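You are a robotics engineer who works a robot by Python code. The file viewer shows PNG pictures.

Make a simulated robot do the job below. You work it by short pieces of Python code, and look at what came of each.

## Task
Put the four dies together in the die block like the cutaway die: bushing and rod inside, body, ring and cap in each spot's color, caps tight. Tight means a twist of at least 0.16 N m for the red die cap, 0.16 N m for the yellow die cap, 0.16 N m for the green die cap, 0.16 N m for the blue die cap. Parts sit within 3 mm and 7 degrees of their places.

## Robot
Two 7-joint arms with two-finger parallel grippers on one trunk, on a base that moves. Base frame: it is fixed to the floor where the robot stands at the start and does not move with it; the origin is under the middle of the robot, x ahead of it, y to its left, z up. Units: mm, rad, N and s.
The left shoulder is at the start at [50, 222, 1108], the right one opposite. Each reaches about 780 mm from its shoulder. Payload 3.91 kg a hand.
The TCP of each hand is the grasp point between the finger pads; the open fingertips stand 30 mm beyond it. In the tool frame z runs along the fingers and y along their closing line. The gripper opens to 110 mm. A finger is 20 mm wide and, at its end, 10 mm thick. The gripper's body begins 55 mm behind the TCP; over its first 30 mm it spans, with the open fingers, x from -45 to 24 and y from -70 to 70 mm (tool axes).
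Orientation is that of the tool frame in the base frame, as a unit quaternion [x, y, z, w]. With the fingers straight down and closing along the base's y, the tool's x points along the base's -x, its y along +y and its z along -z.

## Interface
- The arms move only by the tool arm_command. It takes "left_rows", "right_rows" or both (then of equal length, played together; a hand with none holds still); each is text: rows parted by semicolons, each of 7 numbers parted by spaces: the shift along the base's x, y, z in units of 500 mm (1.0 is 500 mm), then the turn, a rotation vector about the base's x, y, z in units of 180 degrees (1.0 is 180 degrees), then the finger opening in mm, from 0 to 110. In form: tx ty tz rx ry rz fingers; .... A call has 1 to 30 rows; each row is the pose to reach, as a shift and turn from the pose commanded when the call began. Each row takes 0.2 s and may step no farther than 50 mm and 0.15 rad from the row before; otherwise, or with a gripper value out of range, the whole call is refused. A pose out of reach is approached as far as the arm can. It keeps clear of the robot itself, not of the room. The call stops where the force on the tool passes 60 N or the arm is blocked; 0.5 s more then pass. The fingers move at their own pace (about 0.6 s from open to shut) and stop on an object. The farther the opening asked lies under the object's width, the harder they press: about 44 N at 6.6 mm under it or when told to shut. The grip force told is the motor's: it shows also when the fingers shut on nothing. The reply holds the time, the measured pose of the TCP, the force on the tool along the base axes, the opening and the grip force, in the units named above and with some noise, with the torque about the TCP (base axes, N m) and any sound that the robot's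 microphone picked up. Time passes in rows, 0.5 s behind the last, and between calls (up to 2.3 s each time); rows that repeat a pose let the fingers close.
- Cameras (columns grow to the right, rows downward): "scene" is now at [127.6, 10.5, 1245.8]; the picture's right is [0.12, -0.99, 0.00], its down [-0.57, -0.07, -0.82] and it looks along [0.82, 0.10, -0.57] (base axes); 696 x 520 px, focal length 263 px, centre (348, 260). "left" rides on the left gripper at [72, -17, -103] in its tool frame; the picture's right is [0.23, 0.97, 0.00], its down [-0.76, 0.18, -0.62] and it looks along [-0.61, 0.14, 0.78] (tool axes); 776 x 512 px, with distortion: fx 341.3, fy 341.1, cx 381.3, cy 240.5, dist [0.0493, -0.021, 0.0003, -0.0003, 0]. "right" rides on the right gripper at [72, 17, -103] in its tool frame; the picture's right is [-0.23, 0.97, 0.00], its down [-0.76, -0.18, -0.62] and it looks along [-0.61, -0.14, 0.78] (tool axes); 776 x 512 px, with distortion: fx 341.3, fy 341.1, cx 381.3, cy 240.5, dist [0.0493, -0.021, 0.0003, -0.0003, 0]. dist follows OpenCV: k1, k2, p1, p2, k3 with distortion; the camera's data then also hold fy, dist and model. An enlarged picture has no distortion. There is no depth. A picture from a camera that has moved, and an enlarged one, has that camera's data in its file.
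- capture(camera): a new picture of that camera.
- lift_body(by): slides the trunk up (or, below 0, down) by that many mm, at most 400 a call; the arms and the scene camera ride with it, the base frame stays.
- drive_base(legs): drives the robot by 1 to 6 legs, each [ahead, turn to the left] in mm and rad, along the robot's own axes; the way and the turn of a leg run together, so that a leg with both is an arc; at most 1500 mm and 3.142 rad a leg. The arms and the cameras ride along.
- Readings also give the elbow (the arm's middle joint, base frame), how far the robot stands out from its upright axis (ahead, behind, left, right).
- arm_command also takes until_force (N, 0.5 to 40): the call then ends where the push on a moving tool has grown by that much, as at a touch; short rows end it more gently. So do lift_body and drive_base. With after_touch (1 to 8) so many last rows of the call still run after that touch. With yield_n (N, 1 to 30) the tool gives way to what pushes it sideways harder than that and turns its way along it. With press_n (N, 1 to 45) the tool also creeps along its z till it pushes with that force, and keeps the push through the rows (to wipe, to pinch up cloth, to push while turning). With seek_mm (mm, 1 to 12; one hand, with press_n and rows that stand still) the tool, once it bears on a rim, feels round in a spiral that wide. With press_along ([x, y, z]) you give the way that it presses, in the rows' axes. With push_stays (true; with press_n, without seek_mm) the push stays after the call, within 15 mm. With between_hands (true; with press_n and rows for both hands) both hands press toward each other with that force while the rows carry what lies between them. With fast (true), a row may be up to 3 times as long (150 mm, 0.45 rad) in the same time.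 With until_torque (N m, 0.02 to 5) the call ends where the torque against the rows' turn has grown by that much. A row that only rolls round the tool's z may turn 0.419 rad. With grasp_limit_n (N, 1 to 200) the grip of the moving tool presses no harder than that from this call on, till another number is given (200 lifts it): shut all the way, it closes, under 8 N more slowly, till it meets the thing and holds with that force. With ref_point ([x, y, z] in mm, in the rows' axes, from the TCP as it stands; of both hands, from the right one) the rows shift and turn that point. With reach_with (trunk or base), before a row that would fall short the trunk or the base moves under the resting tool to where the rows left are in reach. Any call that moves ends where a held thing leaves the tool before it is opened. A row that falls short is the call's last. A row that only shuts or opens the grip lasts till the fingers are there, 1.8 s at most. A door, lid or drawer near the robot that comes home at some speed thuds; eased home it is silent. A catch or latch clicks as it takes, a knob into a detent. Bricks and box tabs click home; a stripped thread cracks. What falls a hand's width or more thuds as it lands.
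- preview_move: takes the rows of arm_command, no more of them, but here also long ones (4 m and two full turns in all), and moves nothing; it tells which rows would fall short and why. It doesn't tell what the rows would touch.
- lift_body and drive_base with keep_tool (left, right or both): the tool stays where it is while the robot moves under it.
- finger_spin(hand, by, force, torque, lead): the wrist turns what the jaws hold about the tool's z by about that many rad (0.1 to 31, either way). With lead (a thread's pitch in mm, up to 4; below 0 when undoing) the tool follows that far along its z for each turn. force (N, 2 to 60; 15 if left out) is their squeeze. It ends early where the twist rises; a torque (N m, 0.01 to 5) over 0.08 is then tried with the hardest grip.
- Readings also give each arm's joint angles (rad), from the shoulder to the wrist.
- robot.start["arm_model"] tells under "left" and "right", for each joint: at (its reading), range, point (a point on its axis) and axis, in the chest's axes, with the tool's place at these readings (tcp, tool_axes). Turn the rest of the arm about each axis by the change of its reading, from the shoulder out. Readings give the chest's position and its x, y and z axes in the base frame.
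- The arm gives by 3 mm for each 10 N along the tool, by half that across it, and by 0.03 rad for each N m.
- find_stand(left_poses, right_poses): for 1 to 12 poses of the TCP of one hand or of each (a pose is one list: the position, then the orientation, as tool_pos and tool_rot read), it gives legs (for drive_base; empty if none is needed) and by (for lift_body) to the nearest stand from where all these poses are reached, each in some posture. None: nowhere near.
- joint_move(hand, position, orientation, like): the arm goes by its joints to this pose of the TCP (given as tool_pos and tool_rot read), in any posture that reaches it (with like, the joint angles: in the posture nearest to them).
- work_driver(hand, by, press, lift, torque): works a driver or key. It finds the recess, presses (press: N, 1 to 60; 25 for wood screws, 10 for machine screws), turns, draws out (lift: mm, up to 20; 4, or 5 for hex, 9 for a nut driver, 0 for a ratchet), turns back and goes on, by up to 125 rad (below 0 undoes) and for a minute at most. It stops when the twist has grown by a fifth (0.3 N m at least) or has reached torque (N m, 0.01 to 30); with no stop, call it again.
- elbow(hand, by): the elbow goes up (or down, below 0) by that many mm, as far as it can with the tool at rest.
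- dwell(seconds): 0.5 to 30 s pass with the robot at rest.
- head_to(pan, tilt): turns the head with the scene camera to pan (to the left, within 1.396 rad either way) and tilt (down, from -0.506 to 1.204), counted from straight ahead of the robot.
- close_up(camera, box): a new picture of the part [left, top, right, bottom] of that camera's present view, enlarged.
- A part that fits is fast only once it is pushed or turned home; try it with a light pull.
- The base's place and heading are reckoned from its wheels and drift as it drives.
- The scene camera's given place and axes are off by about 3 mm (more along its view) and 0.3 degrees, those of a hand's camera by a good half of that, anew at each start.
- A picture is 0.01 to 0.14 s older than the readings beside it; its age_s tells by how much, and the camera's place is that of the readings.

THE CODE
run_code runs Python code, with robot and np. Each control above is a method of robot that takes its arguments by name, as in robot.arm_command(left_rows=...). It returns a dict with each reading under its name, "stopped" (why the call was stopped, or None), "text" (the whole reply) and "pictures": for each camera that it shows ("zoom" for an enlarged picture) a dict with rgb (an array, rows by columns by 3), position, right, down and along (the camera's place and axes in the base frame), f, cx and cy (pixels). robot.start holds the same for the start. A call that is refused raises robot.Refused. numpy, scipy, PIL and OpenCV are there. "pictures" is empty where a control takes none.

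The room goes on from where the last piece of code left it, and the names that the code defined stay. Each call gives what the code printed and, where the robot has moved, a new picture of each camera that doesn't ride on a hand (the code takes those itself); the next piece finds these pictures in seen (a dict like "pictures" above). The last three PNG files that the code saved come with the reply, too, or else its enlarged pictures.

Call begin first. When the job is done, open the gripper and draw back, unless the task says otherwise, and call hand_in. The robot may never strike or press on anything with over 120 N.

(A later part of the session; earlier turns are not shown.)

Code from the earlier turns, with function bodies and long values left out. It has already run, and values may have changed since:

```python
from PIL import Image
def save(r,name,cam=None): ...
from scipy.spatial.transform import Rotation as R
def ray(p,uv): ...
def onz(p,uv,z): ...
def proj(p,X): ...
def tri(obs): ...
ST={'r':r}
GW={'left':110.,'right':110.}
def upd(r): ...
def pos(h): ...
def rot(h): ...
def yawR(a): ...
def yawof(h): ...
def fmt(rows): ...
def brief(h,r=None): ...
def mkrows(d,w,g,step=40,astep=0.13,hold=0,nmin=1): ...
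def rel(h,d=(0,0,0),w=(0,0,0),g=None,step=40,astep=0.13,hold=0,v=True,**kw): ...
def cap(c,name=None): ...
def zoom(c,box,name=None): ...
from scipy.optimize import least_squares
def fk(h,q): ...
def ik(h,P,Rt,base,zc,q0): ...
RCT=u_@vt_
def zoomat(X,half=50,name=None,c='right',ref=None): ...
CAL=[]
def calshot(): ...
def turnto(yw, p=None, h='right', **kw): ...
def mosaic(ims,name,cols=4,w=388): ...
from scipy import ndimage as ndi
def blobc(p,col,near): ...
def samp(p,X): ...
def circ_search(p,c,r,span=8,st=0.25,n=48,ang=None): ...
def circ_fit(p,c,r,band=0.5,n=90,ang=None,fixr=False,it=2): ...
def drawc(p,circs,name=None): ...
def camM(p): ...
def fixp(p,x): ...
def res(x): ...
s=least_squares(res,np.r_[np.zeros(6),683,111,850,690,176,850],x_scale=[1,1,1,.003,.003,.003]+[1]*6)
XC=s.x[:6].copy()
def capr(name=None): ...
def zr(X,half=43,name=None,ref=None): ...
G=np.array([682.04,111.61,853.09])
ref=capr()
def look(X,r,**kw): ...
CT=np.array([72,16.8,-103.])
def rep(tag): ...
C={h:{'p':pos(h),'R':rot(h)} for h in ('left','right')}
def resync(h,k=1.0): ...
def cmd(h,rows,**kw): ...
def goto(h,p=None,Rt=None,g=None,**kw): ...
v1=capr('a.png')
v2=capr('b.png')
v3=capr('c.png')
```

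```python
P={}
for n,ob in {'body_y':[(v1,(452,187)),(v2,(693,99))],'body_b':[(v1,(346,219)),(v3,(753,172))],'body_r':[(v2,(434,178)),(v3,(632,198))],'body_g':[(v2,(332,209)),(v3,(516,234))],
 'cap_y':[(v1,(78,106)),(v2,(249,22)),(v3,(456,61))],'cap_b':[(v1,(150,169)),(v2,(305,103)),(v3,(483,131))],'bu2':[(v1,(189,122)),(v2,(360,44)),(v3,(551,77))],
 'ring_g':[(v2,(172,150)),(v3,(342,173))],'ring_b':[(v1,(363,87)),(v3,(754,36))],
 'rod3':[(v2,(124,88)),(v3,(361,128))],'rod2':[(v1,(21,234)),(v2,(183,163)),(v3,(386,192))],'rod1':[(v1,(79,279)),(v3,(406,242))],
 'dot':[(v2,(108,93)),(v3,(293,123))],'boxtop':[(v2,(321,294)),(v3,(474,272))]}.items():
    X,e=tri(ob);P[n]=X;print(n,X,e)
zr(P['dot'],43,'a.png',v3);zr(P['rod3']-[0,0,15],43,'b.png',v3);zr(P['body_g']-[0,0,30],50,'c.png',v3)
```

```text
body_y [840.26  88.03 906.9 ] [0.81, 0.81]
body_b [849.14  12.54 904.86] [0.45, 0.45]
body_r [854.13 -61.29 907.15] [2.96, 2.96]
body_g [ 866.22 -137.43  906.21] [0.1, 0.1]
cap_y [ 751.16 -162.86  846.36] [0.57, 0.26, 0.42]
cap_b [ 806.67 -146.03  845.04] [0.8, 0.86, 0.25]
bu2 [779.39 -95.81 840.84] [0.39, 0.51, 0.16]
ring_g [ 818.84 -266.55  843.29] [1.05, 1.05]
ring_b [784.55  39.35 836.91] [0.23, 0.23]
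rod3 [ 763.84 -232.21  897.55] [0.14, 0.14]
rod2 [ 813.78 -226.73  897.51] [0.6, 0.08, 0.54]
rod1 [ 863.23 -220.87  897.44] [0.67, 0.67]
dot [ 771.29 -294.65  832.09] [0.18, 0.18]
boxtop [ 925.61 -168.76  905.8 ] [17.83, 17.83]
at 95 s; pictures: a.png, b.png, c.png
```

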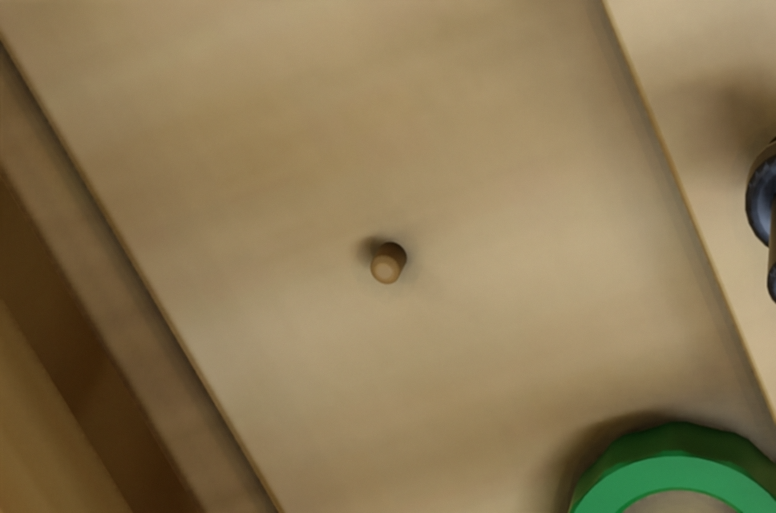

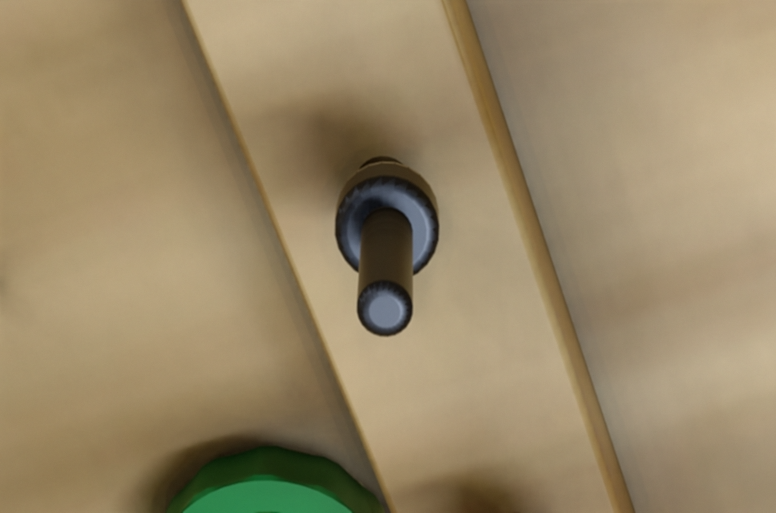

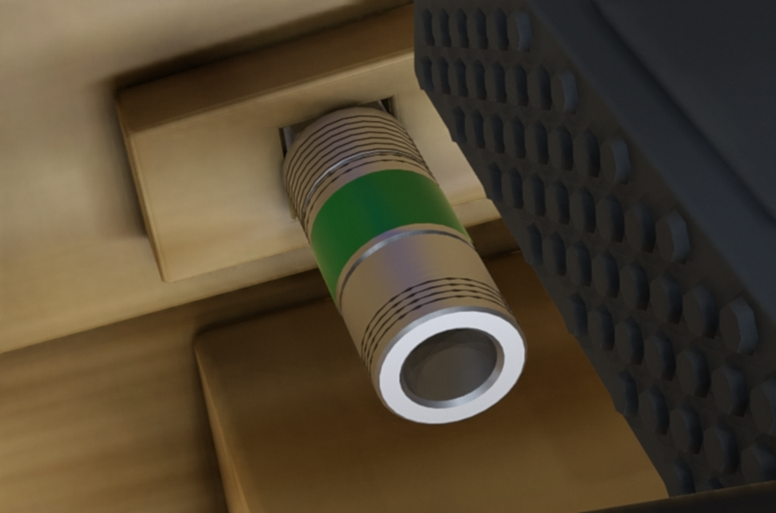

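```python
goto('right',(620,-50,1020),yawR(0))
Rt=R.from_euler('y',-22,degrees=True)*yawR(8)
goto('right',(615,-60,940),Rt,hold=2); print(ST['r']['right_joint angles'])
c1=capr('a.png')
```

```text
r t97 [ 622.3  -49.3 1019.5] yaw 0.2 tilt [0.23 0.12] F [-0.2 -0.7  0. ] M [0.01 0.02 0.  ] w 110.0 g 0.1 stop None
r t98 [615.8 -58.6 941. ] yaw 7.5 tilt [21.63  0.17] F [-0.3 -0.3 -0.6] M [-0.01  0.02 -0.01] w 110.0 g 0.1 stop None
[1.948, 1.124, -2.208, 2.496, 1.028, -1.297, 1.571]
at 98 s; pictures: scene, a.png
```

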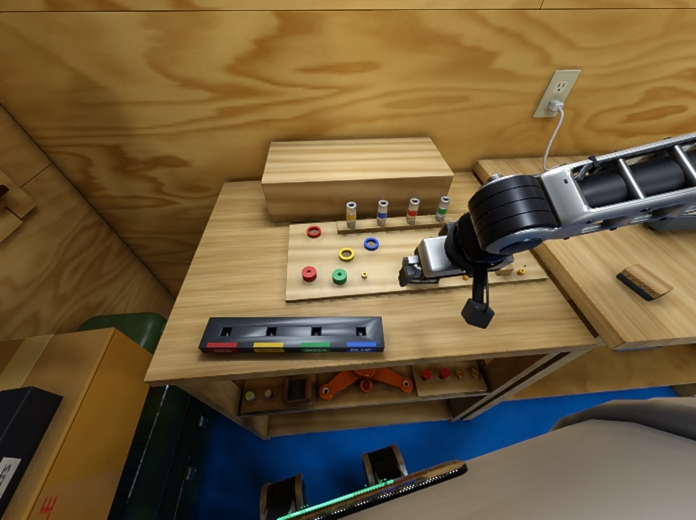

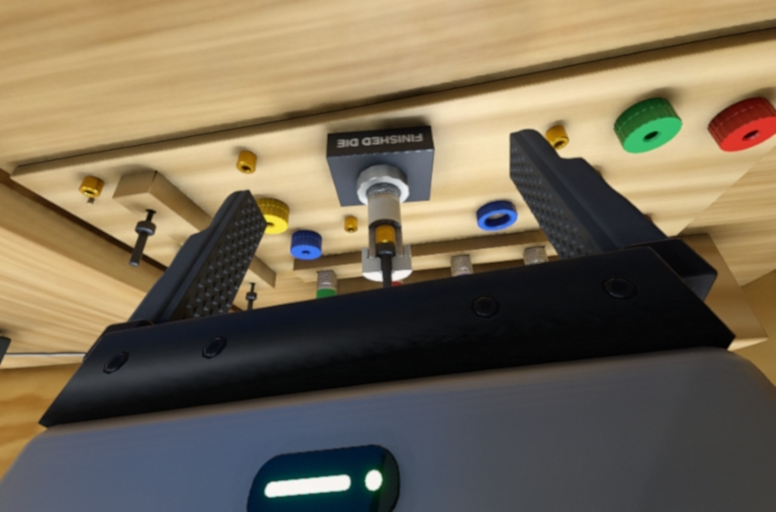

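```python
goto('right',(630,-62,965),Rt,hold=2)
c2=capr('a.png')
def zbox(box,name=None):
    q=fixp(zoom('right',box,name),XC);return q
def saveflip(p,name): Image.fromarray(p['rgb'][::-1,::-1].copy()).save(name)
X=onz(c1,(385,240),890);print(X)
cz=zr(X,55,None,c2);saveflip(cz,'b.png')
cz2=zr(P['rod3']+[-50,-6,-25],43,None,c2);saveflip(cz2,'c.png')
```

```text
r t100 [629.  -62.8 964.4] yaw 7.6 tilt [21.63  0.19] F [-0.7  0.   0.1] M [ 0.04 -0.04 -0.03] w 110.0 g 0.0 stop None
[723.74 -62.47 890.  ]
at 100 s; pictures: scene, a.png, b.png, c.png
```

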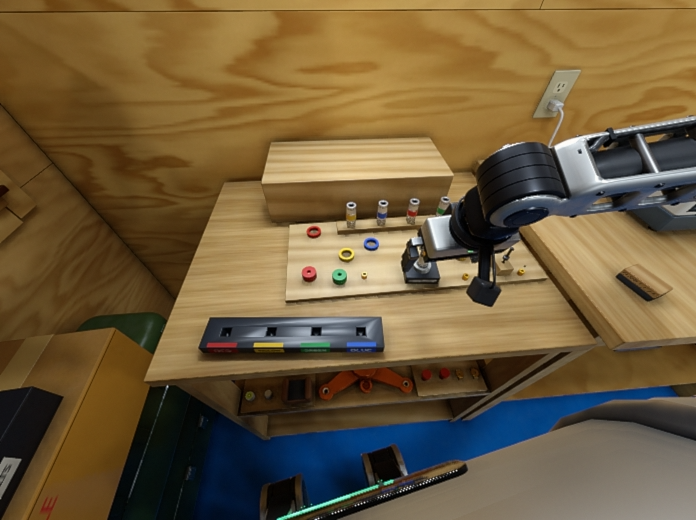

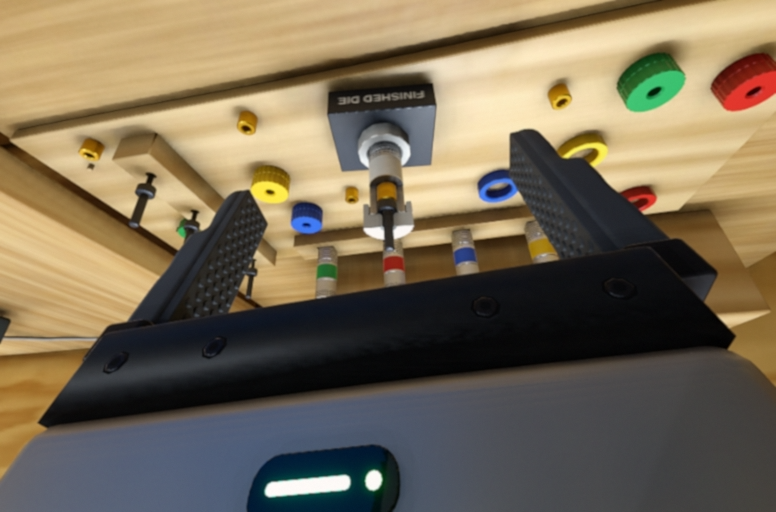

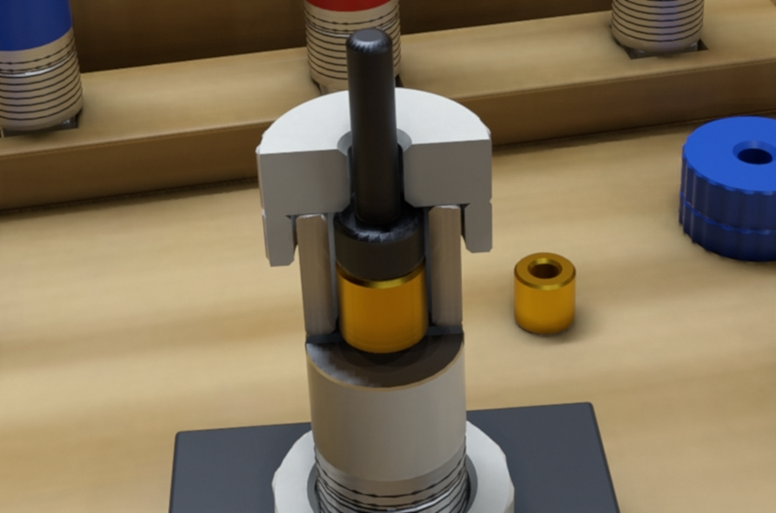

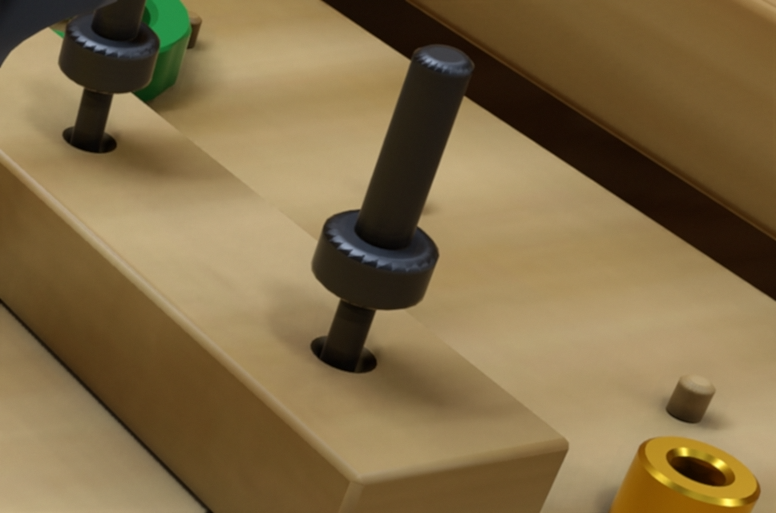

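```python
def unflip(p,uv): H,W=p['rgb'].shape[:2];return (W-1-uv[0],H-1-uv[1])
def onplane(p,uv,X0,n):
    o,d=ray(p,uv);n=np.array(n,float);return o+d*(((np.array(X0)-o)@n)/(d@n))
pg=fixp(CAL[0]['G'],XC);f=circ_fit(pg,circ_search(pg,G,4.8,span=3)[0],4.8);print(f);print(circ_fit(pg,f[0],14.7,band=1.0))
n=[np.cos(.115),np.sin(.115),0]
for x0 in (680,690,700):
    a=onplane(cz,unflip(cz,(258,154)),[x0,-60,0],n);b=onplane(cz,unflip(cz,(492,139)),[x0,-60,0],n);print(x0,a,b,np.linalg.norm(a-b))
print(tri([(c1,(328,152)),(c2,(330,113))]),tri([(c1,(434,147)),(c2,(437,104))]))
print(tri([(c2,(390,247)),(fixp(CAL[0]['ref'],XC),(38,349))]))
```

```text
(array([681.76, 111.95, 853.09]), np.float64(4.817625304571368), 1.0)
(array([681.76, 111.94, 853.09]), np.float64(14.768452856000293), 0.7444444444444445)
680 [678.42 -46.29 938.39] [681.55 -73.39 936.26] 27.360804894734237
690 [688.36 -45.81 932.26] [691.69 -74.65 929.98] 29.125335951864276
700 [698.3  -45.32 926.12] [701.84 -75.91 923.71] 30.88986700899433
(array([685.67, -96.94, 837.98]), [0.69, 0.69]) (array([674.47, -25.34, 852.23]), [0.73, 0.73])
(array([699.36, -59.89, 939.66]), [0.22, 0.22])
at 100 s; pictures: none, as the robot has not moved
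```

```python
X0=[696,-60,0]
for nm,uv in [('rodtop',(369,40)),('captopL',(258,154)),('captopR',(492,139)),('capbotL',(272,266)),('capbotR',(491,250)),('skirt inL',(293,264)),('skirt inR',(467,251)),('bodytopL',(297,215)),('bodytopR',(460,205)),('boreL',(328,214)),('boreR',(430,207)),('floorL',(306,343)),('floorR',(463,335)),('collarTop L',(335,222)),('collarTop R',(423,218)),('collarbotL',(337,260)),('collarbotR',(425,256)),('bushbotL',(342,333)),('bushbotR',(427,329)),('stemL',(351,100)),('stemR',(395,100)),('holeL',(350,180)),('holeR',(403,178))]:
    print(nm,onplane(cz,unflip(cz,uv),X0,n))
# rod 4
X4=P['rod3']+[-49.7,-5.7,0];o=np.array(cz2['position']);nn=(X4-o)*[1,1,0];nn/=np.linalg.norm(nn)
for nm,uv in [('top',(443,58)),('topL',(412,58)),('topR',(474,68)),('colTopL',(322,232)),('colTopR',(438,258)),('colBotL',(312,262)),('colBotR',(428,290)),('pinL',(331,335)),('pinR',(366,343)),('hole',(343,354)),('holeL',(310,346)),('holeR',(376,362))]:
    print(nm,onplane(cz2,unflip(cz2,uv),X4,nn))
goto('right',(620,-50,1020),yawR(0))
goto('right',(565,110,960),yawR(0),hold=2);b1=capr('a.png')
goto('right',(565,270,960),yawR(0),hold=2);b2=capr('b.png');print(ST['r']['right_joint angles'])
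```

```text
rodtop [696.02 -60.16 942.72]
captopL [694.33 -45.51 928.58]
captopR [697.78 -75.41 926.22]
capbotL [694.38 -45.98 911.28]
capbotR [697.75 -75.16 908.81]
skirt inL [694.7  -48.72 911.12]
skirt inR [697.37 -71.88 909.21]
bodytopL [694.82 -49.74 918.68]
bodytopR [697.28 -71.05 916.73]
boreL [695.27 -53.72 918.17]
boreR [696.82 -67.07 917.07]
floorL [694.8  -49.57 897.88]
floorR [697.28 -71.12 895.19]
collarTop L [695.37 -54.55 916.79]
collarTop R [696.7  -66.09 915.5 ]
collarbotL [695.36 -54.49 910.76]
collarbotR [696.72 -66.19 909.38]
bushbotL [695.37 -54.51 898.66]
bushbotR [696.71 -66.13 897.17]
stemL [695.72 -57.54 934.63]
stemR [696.35 -63.05 933.83]
holeL [695.63 -56.82 922.9 ]
holeR [696.42 -63.66 922.12]
top [ 714.98 -237.04  900.14]
topL [ 716.95 -235.    899.09]
topR [ 712.8  -239.29  899.93]
colTopL [ 718.77 -233.13  872.46]
colTopR [ 710.43 -241.73  873.94]
colBotL [ 718.73 -233.18  867.8 ]
colBotR [ 710.26 -241.91  869.15]
pinL [ 715.59 -236.41  858.28]
pinR [ 713.   -239.08  858.85]
hole [ 714.28 -237.76  856.13]
holeL [ 716.76 -235.2   855.64]
holeR [ 711.84 -240.28  856.62]
r t101 [ 621.7  -49.  1020.1] yaw -0.1 tilt [-0.   -0.11] F [-0.1  0.  -0.2] M [0.   0.   0.01] w 110.0 g 0.1 stop None
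r t103 [563.3 110.1 961.1] yaw -0.1 tilt [ 0.11 -0.11] F [0.2 0.4 0.4] M [0.02 0.01 0.01] w 110.0 g 0.2 stop None
r t104 [566.3 270.  960.7] yaw -0.1 tilt [ 0.11 -0.23] F [ 0.2  0.3 -0.2] M [ 0.01 -0.04  0.03] w 110.0 g 0.0 stop None
[1.766, -0.059, -1.822, 1.522, 1.785, -1.326, 1.784]
at 104 s; pictures: scene, a.png, b.png
```

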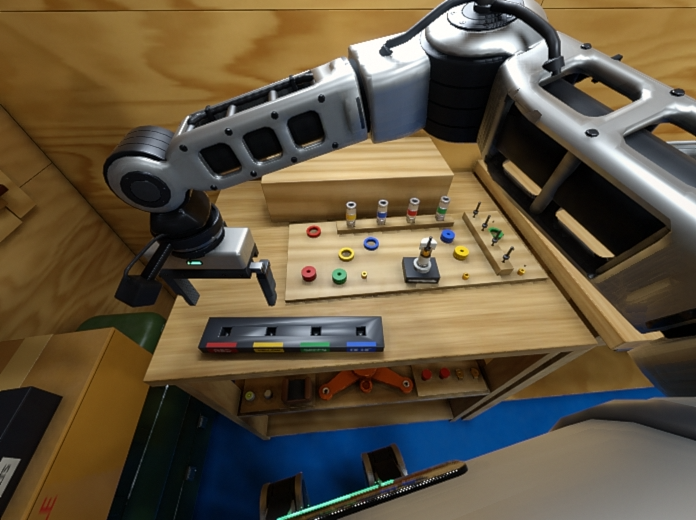

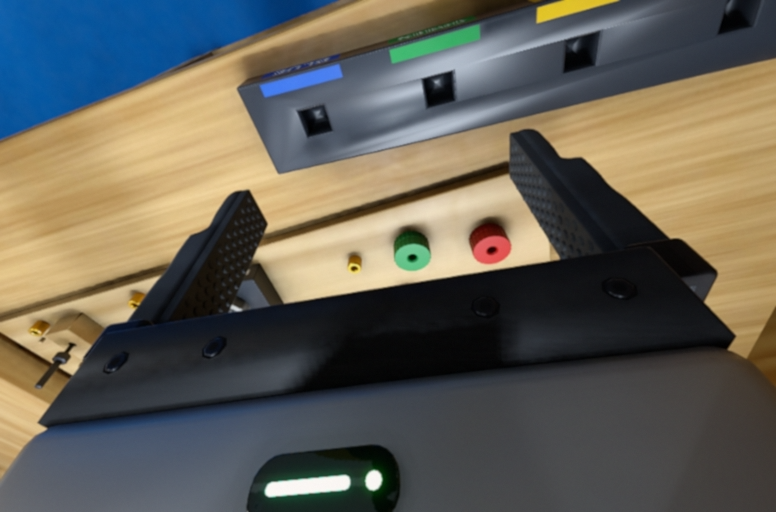

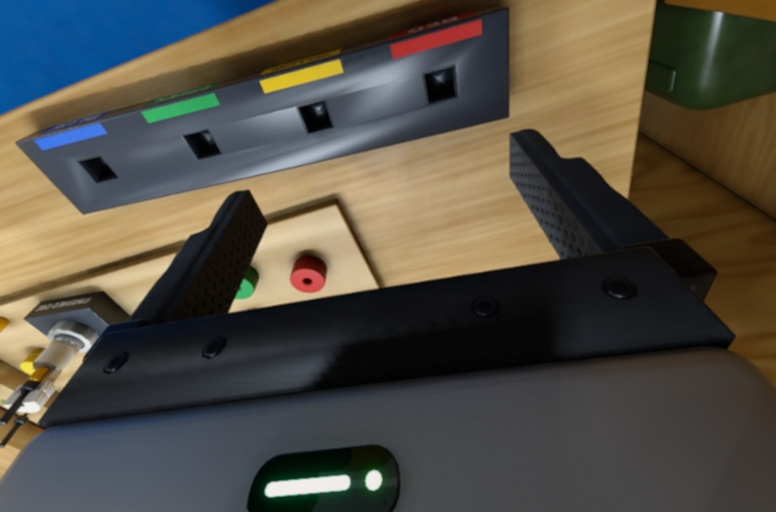

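```python
Rc=np.array([688.75,175.13,852.93])
OB2=[]
def raw_zoom(X,ref,half=43):
    u,v=proj(ref,X)[0];H,W=ref['rgb'].shape[:2];hw=half*W/H
    if not(25<u<750 and 20<v<275): return None
    u=np.clip(u,hw,W-hw);v=np.clip(v,half,H-half)
    return zoom('right',[u-hw,v-half,u+hw,v+half])
views=[(620,250,950,0),(700,240,925,0),(720,150,915,0),(640,145,915,0),(690,145,900,0),(660,60,985,0),(700,20,990,0),(740,120,985,45),(690,90,930,90),(690,220,960,-40),(640,180,990,-20)]
for i,(x,y,z,yw) in enumerate(views):
    if z>C['right']['p'][2]+5: goto('right',(C['right']['p'][0],C['right']['p'][1],z),v=False)
    goto('right',(x,y,max(z,C['right']['p'][2])),yawR(yw),v=False); goto('right',(x,y,z),yawR(yw),hold=2,v=False)
    ref=capr()
    for col,X in (('G',G),('R',Rc)):
        p=raw_zoom(X,ref)
        if p is None: continue
        q=fixp(p,XC);c,_=circ_search(q,X,4.8,span=5);f=circ_fit(q,c,4.8)
        if f and f[2]>0.7: OB2.append((col,p,proj(q,f[0])[0],f[1],f[0],100+i,C['right']['p'].copy(),pos('right'))); print(i,col,f)
Image.fromarray(np.zeros((8,8,3),'uint8')).save('a.png')
```

```text
0 R (array([688.26, 176.08, 852.93]), np.float64(4.792548615807052), 0.9222222222222223)
1 G (array([682.32, 113.88, 853.09]), np.float64(4.792767043869787), 0.7555555555555555)
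1 R (array([688.85, 177.1 , 852.93]), np.float64(4.797601427853495), 1.0)
2 G (array([683.48, 112.03, 853.09]), np.float64(4.838990236933181), 0.9333333333333333)
2 R (array([690.07, 175.49, 852.93]), np.float64(4.833584173537337), 0.8777777777777778)
3 G (array([680.89, 113.46, 853.09]), np.float64(4.804572959201568), 0.8666666666666667)
3 R (array([687.63, 176.84, 852.93]), np.float64(4.797198255189017), 1.0)
4 G (array([681.72, 113.76, 853.09]), np.float64(4.786829423783192), 1.0)
4 R (array([688.35, 176.73, 852.93]), np.float64(4.778511599282689), 1.0)
5 G (array([682.19, 110.75, 853.09]), np.float64(4.7943723486499765), 1.0)
5 R (array([688.8 , 174.12, 852.93]), np.float64(4.801302500422031), 1.0)
6 G (array([682.88, 110.8 , 853.09]), np.float64(4.83314365415053), 1.0)
7 R (array([688.94, 175.46, 852.93]), np.float64(4.831053520368131), 1.0)
8 G (array([682.51, 111.55, 853.09]), np.float64(4.802527023316554), 1.0)
8 R (array([689.09, 174.98, 852.93]), np.float64(4.786444683908461), 0.7222222222222222)
9 G (array([682.56, 111.58, 853.09]), np.float64(4.824241177094004), 0.7111111111111111)
9 R (array([689.25, 175.44, 852.93]), np.float64(4.834499886890544), 1.0)
10 G (array([682.08, 111.97, 853.09]), np.float64(4.819559825031781), 0.8888888888888888)
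10 R (array([688.71, 175.58, 852.93]), np.float64(4.802211920002782), 1.0)
at 130 s; pictures: scene, a.png
```

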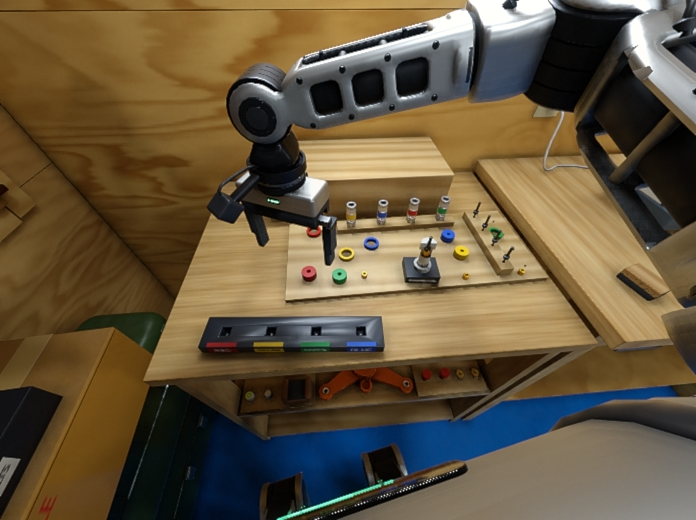

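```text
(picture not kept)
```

```python
ALL=[]
for col,X in (('G',G),('R',Rc)):
    for i,d in enumerate(CAL):
        if col not in d: continue
        q=fixp(d[col],XC);c,_=circ_search(q,X,4.8,span=4);f=circ_fit(q,c,4.8)
        if f and f[2]>0.7: ALL.append((col,d[col],proj(q,f[0])[0],f[1],f[0],i,None,d['tcp']))
ALL+=OB2
ids=sorted(set(a[5] for a in ALL))
cts=np.array([(camM(a[1])@RCT.T).T@(np.array(a[1]['position'])-a[7]) for a in ALL]);print('CT',cts.mean(0),cts.std(0))
CT=np.array([72,16.8,-103.])
def res(x):
    out=[];dv=x[13:].reshape(-1,3)
    for col,p,uv,rm,cm,i,_,tcp in ALL:
        X=x[6:9] if col=='G' else x[9:12]
        q0=fixp(p,XC);dist=np.linalg.norm(cm-q0['position'])*x[12]/rm
        o,d=ray(fixp(p,x),uv)
        e=o+dv[ids.index(i)]+d*dist-X
        out+=list((e-d*(e@d))/0.1)+[(e@d)/0.35]
    for k,i in enumerate(ids):
        a=[a for a in ALL if a[5]==i][0];p=a[1];Mt=camM(p)@RCT.T
        out+=list(dv[k]/0.65)+list((np.array(p['position'])+dv[k]-Mt@CT-a[7])/0.65)
    return np.r_[out,x[:3]/1.7,x[3:6]/0.003]
s=least_squares(res,np.r_[XC,G,Rc,4.8,np.zeros(3*len(ids))],x_scale=[1,1,1,.003,.003,.003]+[1]*6+[.01]+[1]*3*len(ids))
cov=np.linalg.inv(s.jac.T@s.jac);sd=np.sqrt(np.diag(cov))
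print(s.x[:3],np.degrees(s.x[3:6]),s.x[6:12],round(s.x[12],3),'rms',np.sqrt((s.fun**2).mean()));print(sd[:3],np.degrees(sd[3:6]),sd[6:13])
print(s.x[13:].reshape(-1,3).T)
```

```text
CT [  72.28   16.65 -102.83] [0.57 0.71 0.71]
[-1.19  1.48  0.01] [ 0.   -0.01 -0.03] [682.09 111.62 850.89 688.8  175.67 850.76] 4.855 rms 0.6212566496812608
[0.37 0.33 1.7 ] [0.08 0.09 0.09] [0.12 0.12 1.73 0.14 0.14 1.73 0.01]
[[ 0.48  0.24 -0.49 -0.15  0.23 -0.74 -0.84  0.71 -0.77  0.66 -0.16  0.04 -0.66  0.77  0.27 -0.19 -0.17  0.4  -0.6   0.05  0.  ]
 [-0.12 -0.13  0.42 -0.39 -1.01  0.02  0.51  0.65  0.57  0.05  0.65 -0.38  0.15 -1.14 -1.16  0.47  0.44  0.31 -0.21  0.28  0.21]
 [-0.08 -0.95  0.19  0.21 -0.04  0.15 -0.45 -0.02 -0.26  0.73  0.77  0.65 -0.58  0.21  0.7   0.92 -0.54 -0.31  0.56 -0.47  0.49]]
at 130 s; pictures: none, as the robot has not moved
```

```python
XC0=XC.copy();XC=s.x[:6].copy();G=s.x[6:9].copy();Rc=s.x[9:12].copy()
def refix(q): return fixp(q,XC-XC0)
b1,b2,v1,v2,v3,c1,c2=[refix(q) for q in (b1,b2,v1,v2,v3,c1,c2)]
H={}
for n,a,b in [('blue',(315,121),(98,169)),('green',(439,89),(202,144)),('yellow',(581,52),(315,117)),('red',(737,12),(439,84))]:
    H[n],e=tri([(b1,a),(b2,b)]);print(n,H[n],e)
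goto('right',(H['yellow'][0],H['yellow'][1],990),yawR(0),v=False)
goto('right',(H['yellow'][0],H['yellow'][1],910),yawR(0),g=30,hold=3)
ref=capr('a.png');hz=zr(H['yellow'],43,'b.png',ref)
```

```text
blue [559.17  69.68 841.34] [0.19, 0.19]
green [558.29 149.57 840.98] [0.22, 0.22]
yellow [557.77 229.76 840.86] [0.21, 0.21]
red [557.48 310.17 837.48] [0.21, 0.21]
r t132 [558.9 230.2 909.3] yaw 0.1 tilt [ 0.34 -0.23] F [-0.3 -0.1  0.8] M [0. 0. 0.] w 29.9 g 0.1 stop None
at 132 s; pictures: scene, a.png, b.png
```

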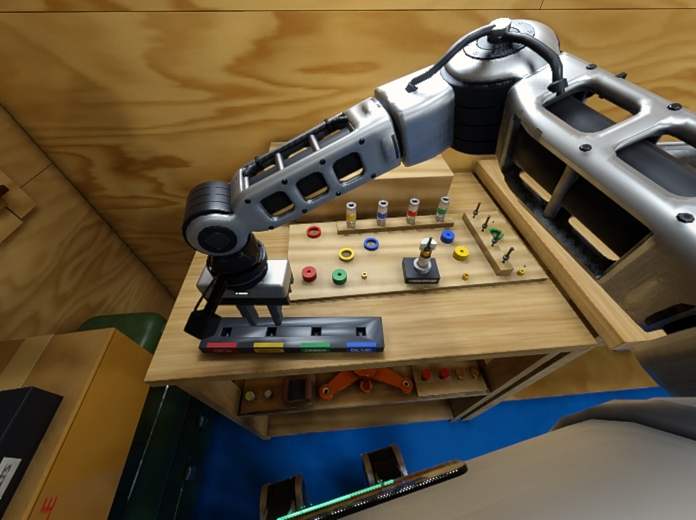

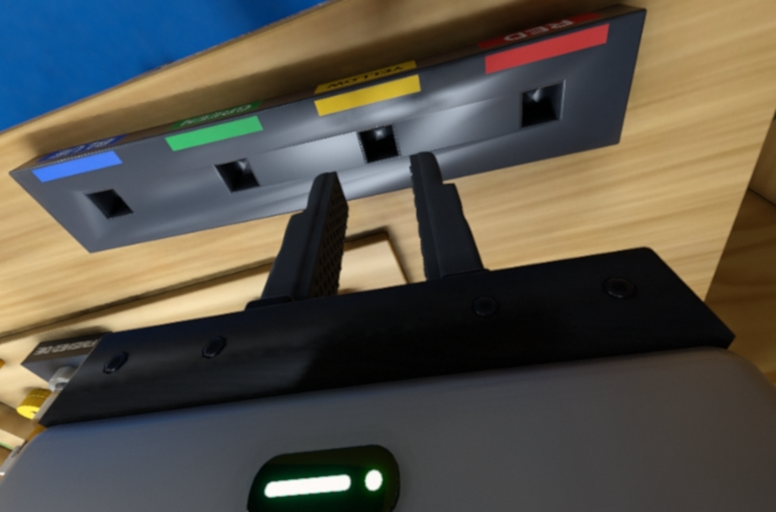

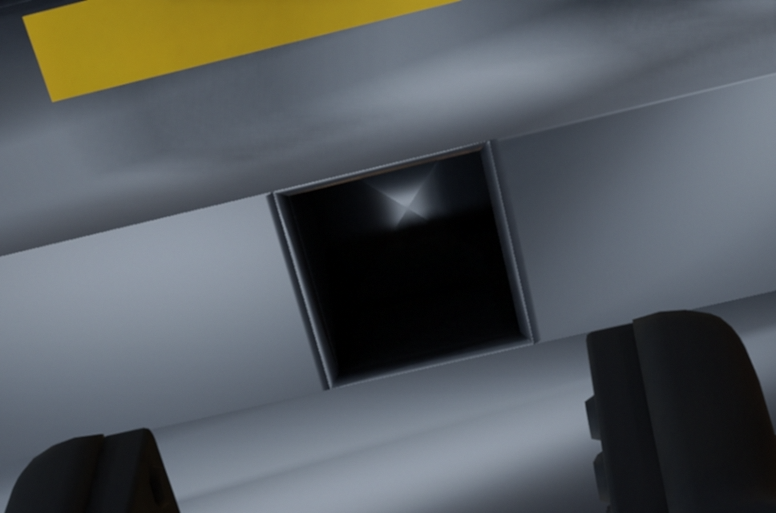

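```python
cs=np.array([onz(hz,uv,842) for uv in [(272,192),(492,140),(535,343),(328,389)]]);print(cs,cs.mean(0),np.linalg.norm(cs-np.roll(cs,1,0),axis=1))
cs=np.array([onz(hz,uv,841) for uv in [(287,198),(483,151),(521,336),(337,376)]]);print(cs,cs.mean(0),np.linalg.norm(cs-np.roll(cs,1,0),axis=1))
goto('right',(558,230,882),yawR(0),hold=1)
r=rel('right',(0,0,-18),step=1.0,until_force=3); print(r['text'])
r=upd(robot.dwell(seconds=0.6));brief('right')
ref=capr('a.png');hz2=zr(H['yellow'],43,'b.png',ref);print(ref['position']-ref['Mt']@(CT+XC[:3]))
rel('right',(0,0,30))
```

```text
[[549.67 221.57 842.  ]
 [549.53 240.71 842.  ]
 [568.24 240.74 842.  ]
 [568.4  221.6  842.  ]] [558.96 231.15 842.  ] [18.74 19.14 18.71 19.14]
[[550.82 222.52 841.  ]
 [550.63 239.73 841.  ]
 [567.76 239.6  841.  ]
 [567.81 222.56 841.  ]] [559.26 231.1  841.  ] [16.99 17.21 17.13 17.04]
r t133 [558.2 230.5 881.8] yaw 0.1 tilt [ 0.23 -0.23] F [-0.8 -0.6 -0.5] M [ 0.03  0.01 -0.01] w 29.9 g 0.1 stop None
r t136 [557.9 231.2 871.3] yaw 0.1 tilt [ 0.23 -0.23] F [-0.1  0.   0.5] M [ 0.02 -0.02  0.01] w 29.9 g 0.1 stop stopped in row 13 (right hand): the force on the tool changed by as much as was asked; the commanded pose now lies on the row's line, as far along as the tool got
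time: 135.8
left_tool_pos: [465.9, 487.8, 1148.2]
left_tool_rot: [-0.126, 0.992, 0.0, -0.001]
left_ft_force: [0.0, -0.5, -0.5]
left_moment: [0.0, 0.0, 0.0]
left_gripper_width: 110.0
left_grasp_force: 0.0
left_joint angles: [2.183, 1.297, -1.634, 2.014, -1.175, 1.967, -2.349]
left_elbow: [229.7, 607.7, 1220.0]
right_tool_pos: [557.9, 231.2, 871.3]
right_tool_rot: [-0.001, 1.0, -0.002, 0.002]
right_ft_force: [-0.1, 0.0, 0.5]
right_moment: [0.02, -0.02, 0.01]
right_gripper_width: 29.9
right_grasp_force: 0.1
right_joint angles: [1.637, 0.012, -1.979, 1.655, 1.604, -1.164, 1.873]
right_elbow: [617.5, -26.8, 1178.4]
right joints allow a turn about the tool's z of: [1.222, -4.887]
trunk travel left (down, up): [-407.0, 76.0]
robot x, y, heading: [229.7, 88.2, 0.255]
stands out: [408.0, 293.0, 566.0, 293.0]
chest position: [228.8, 86.8, 1165.4]
chest axes: [[0.9683, 0.2499, 0.0001], [-0.2499, 0.9683, 0.0], [0.0, 0.0, 1.0]]
head pan, tilt: [-0.248, 0.848]
stops so far: 1
stopped in row 13 (right hand): the force on the tool changed by as much as was asked; the commanded pose now lies on the row's line, as far along as the tool got
r t136 [557.9 231.2 871.3] yaw 0.1 tilt [ 0.23 -0.23] F [ 0.8 -0.4 -0.5] M [ 0.01 -0.01  0.03] w 29.9 g 0.2 stop None
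[558.38 231.09 871.64]
r t137 [556.8 231.4 902.2] yaw 0.1 tilt [ 0.23 -0.11] F [0.2 0.1 0.2] M [-0.01  0.    0.02] w 29.9 g 0.0 stop None
at 137 s; pictures: scene, a.png, b.png
```

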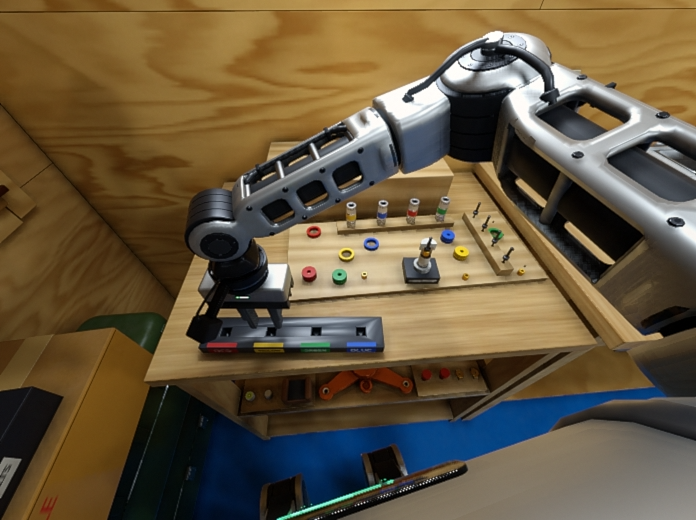

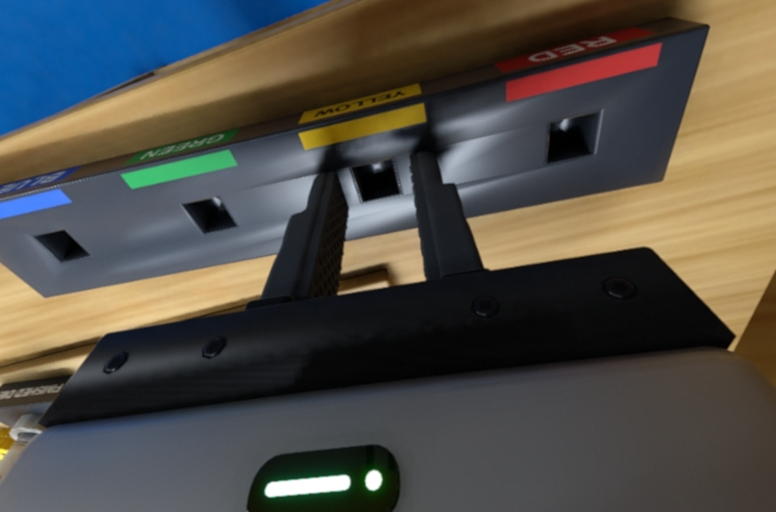

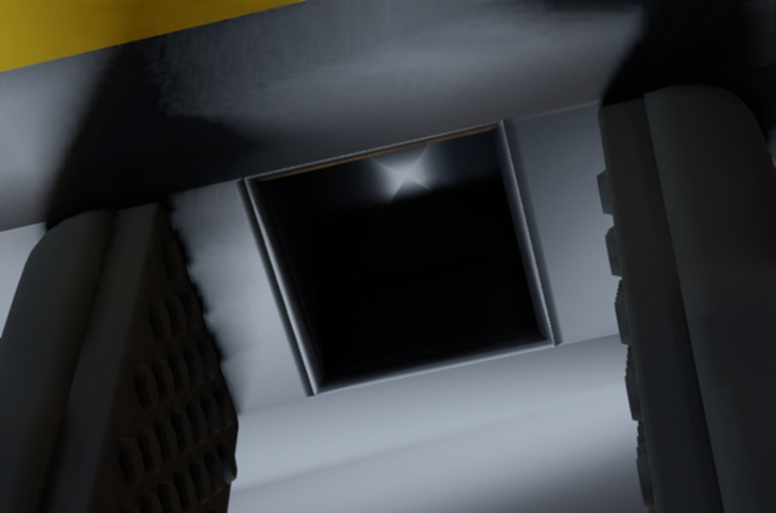

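```python
def ctcp(p): return np.array(p['position'])-p['Mt']@(CT+XC[:3])
def travel(xy,yw=0,z=1030,zend=None,g=None,v=True):
    c=C['right']['p']
    if c[2]<z-2: goto('right',(c[0],c[1],z),v=False)
    goto('right',(xy[0],xy[1],z),yawR(yw),g=g,v=False,step=45)
    if zend is not None: goto('right',(xy[0],xy[1],zend),yawR(yw),hold=2,v=v)
ZB=841.
travel(P['body_b'],6.5,z=1000,zend=950,g=44)
ref=capr('a.png');p=zr(P['body_b']-[0,0,20],55,'b.png',ref)
X=np.array([*P['body_b'][:2],906.3])
c,_=circ_search(p,X,10.2,span=4)
for r0 in (10.2,7.6):
    f=circ_fit(p,c,r0,band=0.8);print(f)
print(ctcp(p))
```

```text
r t141 [850.9  12.4 950.1] yaw 6.2 tilt [-0.11 -0.01] F [ 0.2  0.5 -0.7] M [ 0.   -0.02  0.01] w 44.1 g 0.1 stop None
(array([848.22,  12.16, 906.3 ]), np.float64(10.538686834479364), 0.7444444444444445)
(array([848.4 ,  12.24, 906.3 ]), np.float64(7.463535333780122), 0.5222222222222223)
[848.73  11.55 950.12]
at 141 s; pictures: scene, a.png, b.png
```

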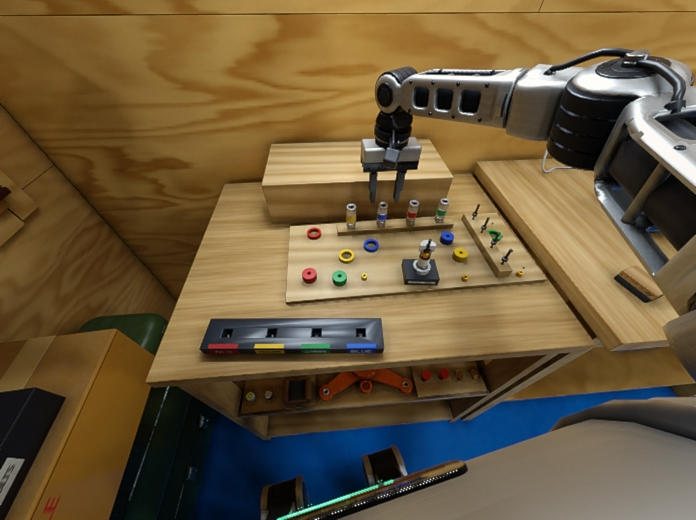

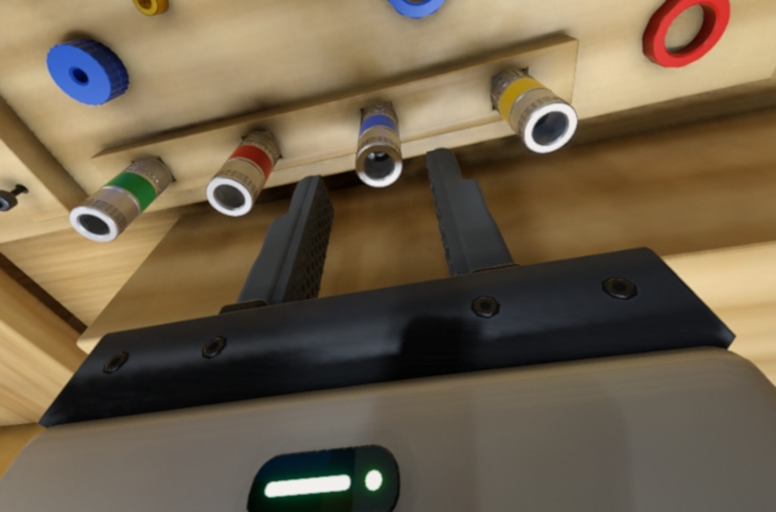

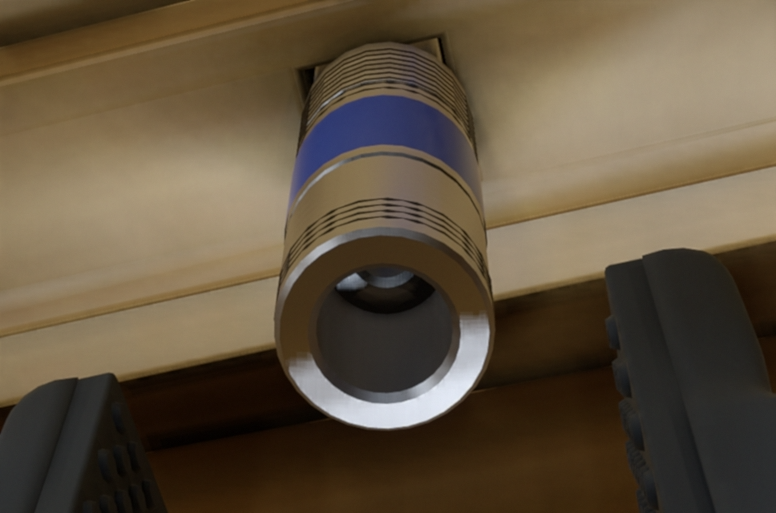

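```python
def edge_pts(p,c,r,band,ang=None,n=90,dz=0):
    th=np.linspace(0,2*np.pi,n,endpoint=False) if ang is None else np.radians(np.linspace(ang[0],ang[1],n))
    e=np.stack([np.cos(th),np.sin(th),0*th],1)
    t=np.arange(-band,band+1e-6,0.03);X=np.array(c)+[0,0,dz]+e[:,None,:]*(r+t)[None,:,None]
    v,ok=samp(p,X);gr=np.linalg.norm(ndi.gaussian_filter1d(v,2.5,axis=1,order=1,mode='nearest'),axis=-1)
    k=gr.argmax(1);good=ok.all(1)&(k>1)&(k<len(t)-2)&(gr.max(1)>0.35)
    return X[np.arange(n),k][good]
def msearch(p,c,rs,span=4,st=0.25,n=48):
    th=np.linspace(0,2*np.pi,n,endpoint=False);e=np.stack([np.cos(th),np.sin(th),0*th],1)
    g=np.arange(-span,span+1e-6,st);gx,gy=np.meshgrid(g,g,indexing='ij')
    Cc=np.stack([c[0]+gx,c[1]+gy,0*gx+c[2]],-1)[:,:,None,:];s=0
    for r in rs:
        a,o1=samp(p,Cc+e*(r+0.28));b,o2=samp(p,Cc+e*(r-0.28))
        s=s+(np.sqrt(np.linalg.norm(a-b,axis=-1))*(o1&o2)).mean(-1)
    i,j=np.unravel_index(s.argmax(),s.shape)
    return np.array([c[0]+g[i],c[1]+g[j],c[2]])
def mfit(p,c,rs,span=4,band=0.45):
    c=msearch(p,c,rs,span) if span else np.array(c,float);k=1.
    for it in range(3):
        Ps=[edge_pts(p,c,r*k,band if it==0 else 0.3) for r in rs]
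        f=lambda x:np.concatenate([np.linalg.norm(Q[:,:2]-x[:2],axis=1)-r*x[2] for Q,r in zip(Ps,rs)]+[[(x[2]-1)*3]])
        s=least_squares(f,[c[0],c[1],k],loss='cauchy',f_scale=0.05);c[:2]=s.x[:2];k=s.x[2]
    q=(np.abs(s.fun)<0.1).sum()/(90*len(rs))
    return c,k,q
def meas(X,rs,name=None,half=43,span=4,ref=None):
    ref=ref or capr();p=zr(X,half,None,ref);c,k,q=mfit(p,X,rs,span)
    if name: drawc(p,[(c,r*k) for r in rs],name)
    o=np.array(p['position']);cs=o+(c-o)/k
    return dict(c=c,k=k,q=q,d=c-ctcp(p),ds=cs-ctcp(p),p=p)
def centre(X,rs,off=(0,0),tol=0.45,n=4,name='a.png',span=4,scaled=False,half=43):
    X=np.array(X,float)
    for i in range(n):
        m=meas(X,rs,name,span=span,half=half);X=m['c'];d=m['ds' if scaled else 'd']
        # measure along the tool axis
        zax=m['p']['Mt'][:,2];e=(d-zax*min(d@zax,30.)*1.0)[:2]-np.array(off)
        print('  c',m['c'],'k %.4f q %.2f'%(m['k'],m['q']),'err',e,'dz %.1f'%d[2],'tilt',np.degrees(zax[:2]))
        assert m['q']>0.3,'bad fit'
        if np.abs(e).max()<tol or i==n-1: break
        rel('right',(e[0],e[1],0),hold=2,v=False)
    m['e']=e;return m
RB=[10.5,7.5]
for pts in ([(297,70),(443,34)],[(315,68),(437,38)]):
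    a,b=[onz(p,uv,844) for uv in pts];print(a,b,np.linalg.norm(b-a),np.degrees(np.arctan2(-(b-a)[0],(b-a)[1])))
m=centre(X,RB)
```

```text
[840.23   1.58 844.  ] [838.03  20.68 844.  ] 19.23005164078855 6.567059174419021
[840.26   3.92 844.  ] [838.43  19.88 844.  ] 16.064345773873622 6.543735575403521
  c [848.22  12.17 906.3 ] k 1.0040 q 0.65 err [-0.4   0.57] dz -43.8 tilt [-0.21  0.1 ]
  c [848.24  12.26 906.3 ] k 1.0044 q 0.67 err [-0.37  0.64] dz -44.1 tilt [-0.21  0.11]
  c [848.7   12.53 906.3 ] k 0.9992 q 0.67 err [ 0.26 -0.36] dz -43.4 tilt [-0.2  -0.02]
at 143 s; pictures: scene, a.png
```

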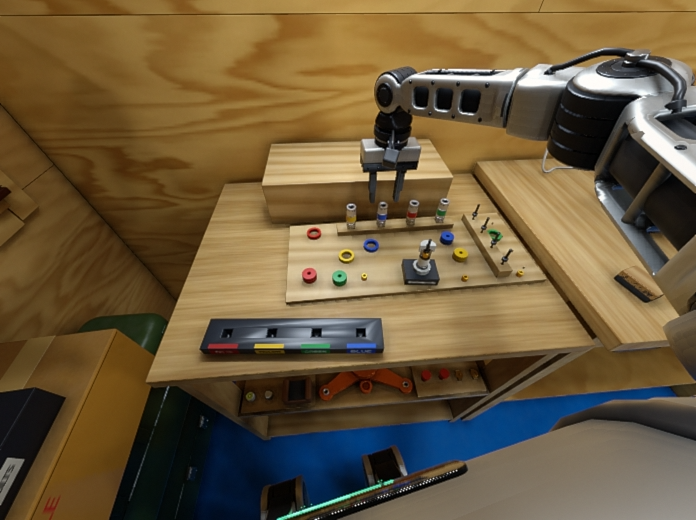

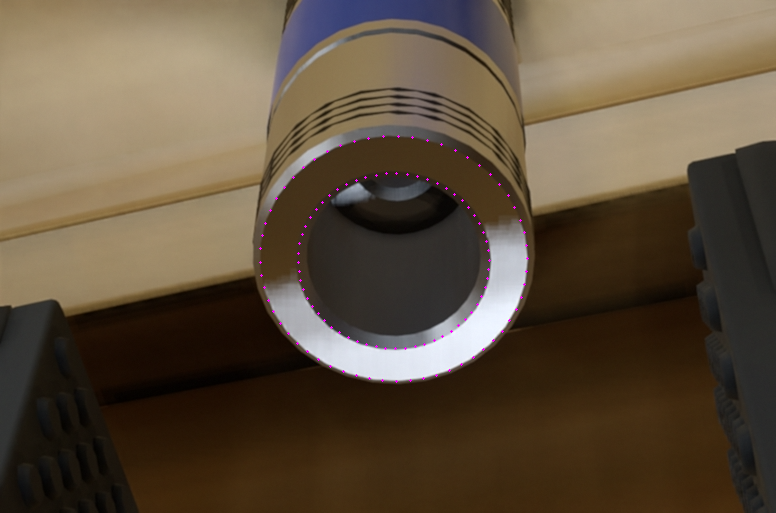

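```python
rel('right',(0,0,-39),step=15,hold=2,until_force=6)
m=centre(m['c'],RB,span=2)
rel('right',g=0,hold=0); rel('right',g=0,hold=2)
m=meas(m['c'],RB,'b.png',span=2);print(m['d'],m['ds'],m['q'])
rel('right',(0,0,30),step=5,hold=1)
rel('right',(0,0,60),hold=2)
m=meas(C['right']['p']+m['d'],RB,'c.png',span=2);print(m['d'],m['ds'],m['q'],m['p']['Mt'].T@m['ds'])
```

```text
r t145 [848.8  13.4 911. ] yaw 6.2 tilt [-0.11 -0.01] F [-0.9 -1.   0.1] M [0.03 0.   0.  ] w 44.1 g 0.0 stop None
  c [848.9  12.6 906.3] k 1.0156 q 0.64 err [ 1.05 -0.34] dz -4.9 tilt [-0.18  0.01]
  c [848.25  12.54 906.3 ] k 1.0214 q 0.68 err [ 0.58 -0.09] dz -5.7 tilt [-0.29  0.04]
  c [849.61  12.44 906.3 ] k 1.0180 q 0.67 err [-0.59  0.28] dz -5.6 tilt [-0.15 -0.01]
  c [849.69  12.43 906.3 ] k 1.0197 q 0.67 err [-0.66  0.37] dz -5.7 tilt [-0.13 -0.01]
r t147 [849.4  12.2 910.7] yaw 6.2 tilt [-0.23  0.1 ] F [-0.1 -0.5  1.3] M [ 0.02  0.01 -0.05] w 20.9 g 44.1 stop None
r t148 [849.4  12.1 910.7] yaw 6.2 tilt [-0.23  0.1 ] F [-0.7  0.8  0.5] M [0.03 0.01 0.01] w 20.9 g 44.2 stop None
[ 0.67 -0.43 -6.  ] [-0.87 -0.2  -3.68] 0.65
r t150 [848.3  11.8 940.4] yaw 6.3 tilt [-0.12  0.11] F [-1.2 -0.7 -1.2] M [ 0.02  0.   -0.02] w 20.9 g 44.0 stop None
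r t151 [ 850.3   12.8 1001.3] yaw 6.2 tilt [-0.23  0.1 ] F [ 0.8  0.  -2.1] M [ 0.01  0.04 -0.02] w 20.9 g 43.5 stop None
[ 0.52 -0.42 -5.79] [-0.86 -0.22 -3.71] 0.6 [ 0.85 -0.13  3.72]
at 151 s; pictures: scene, a.png, b.png, c.png
```

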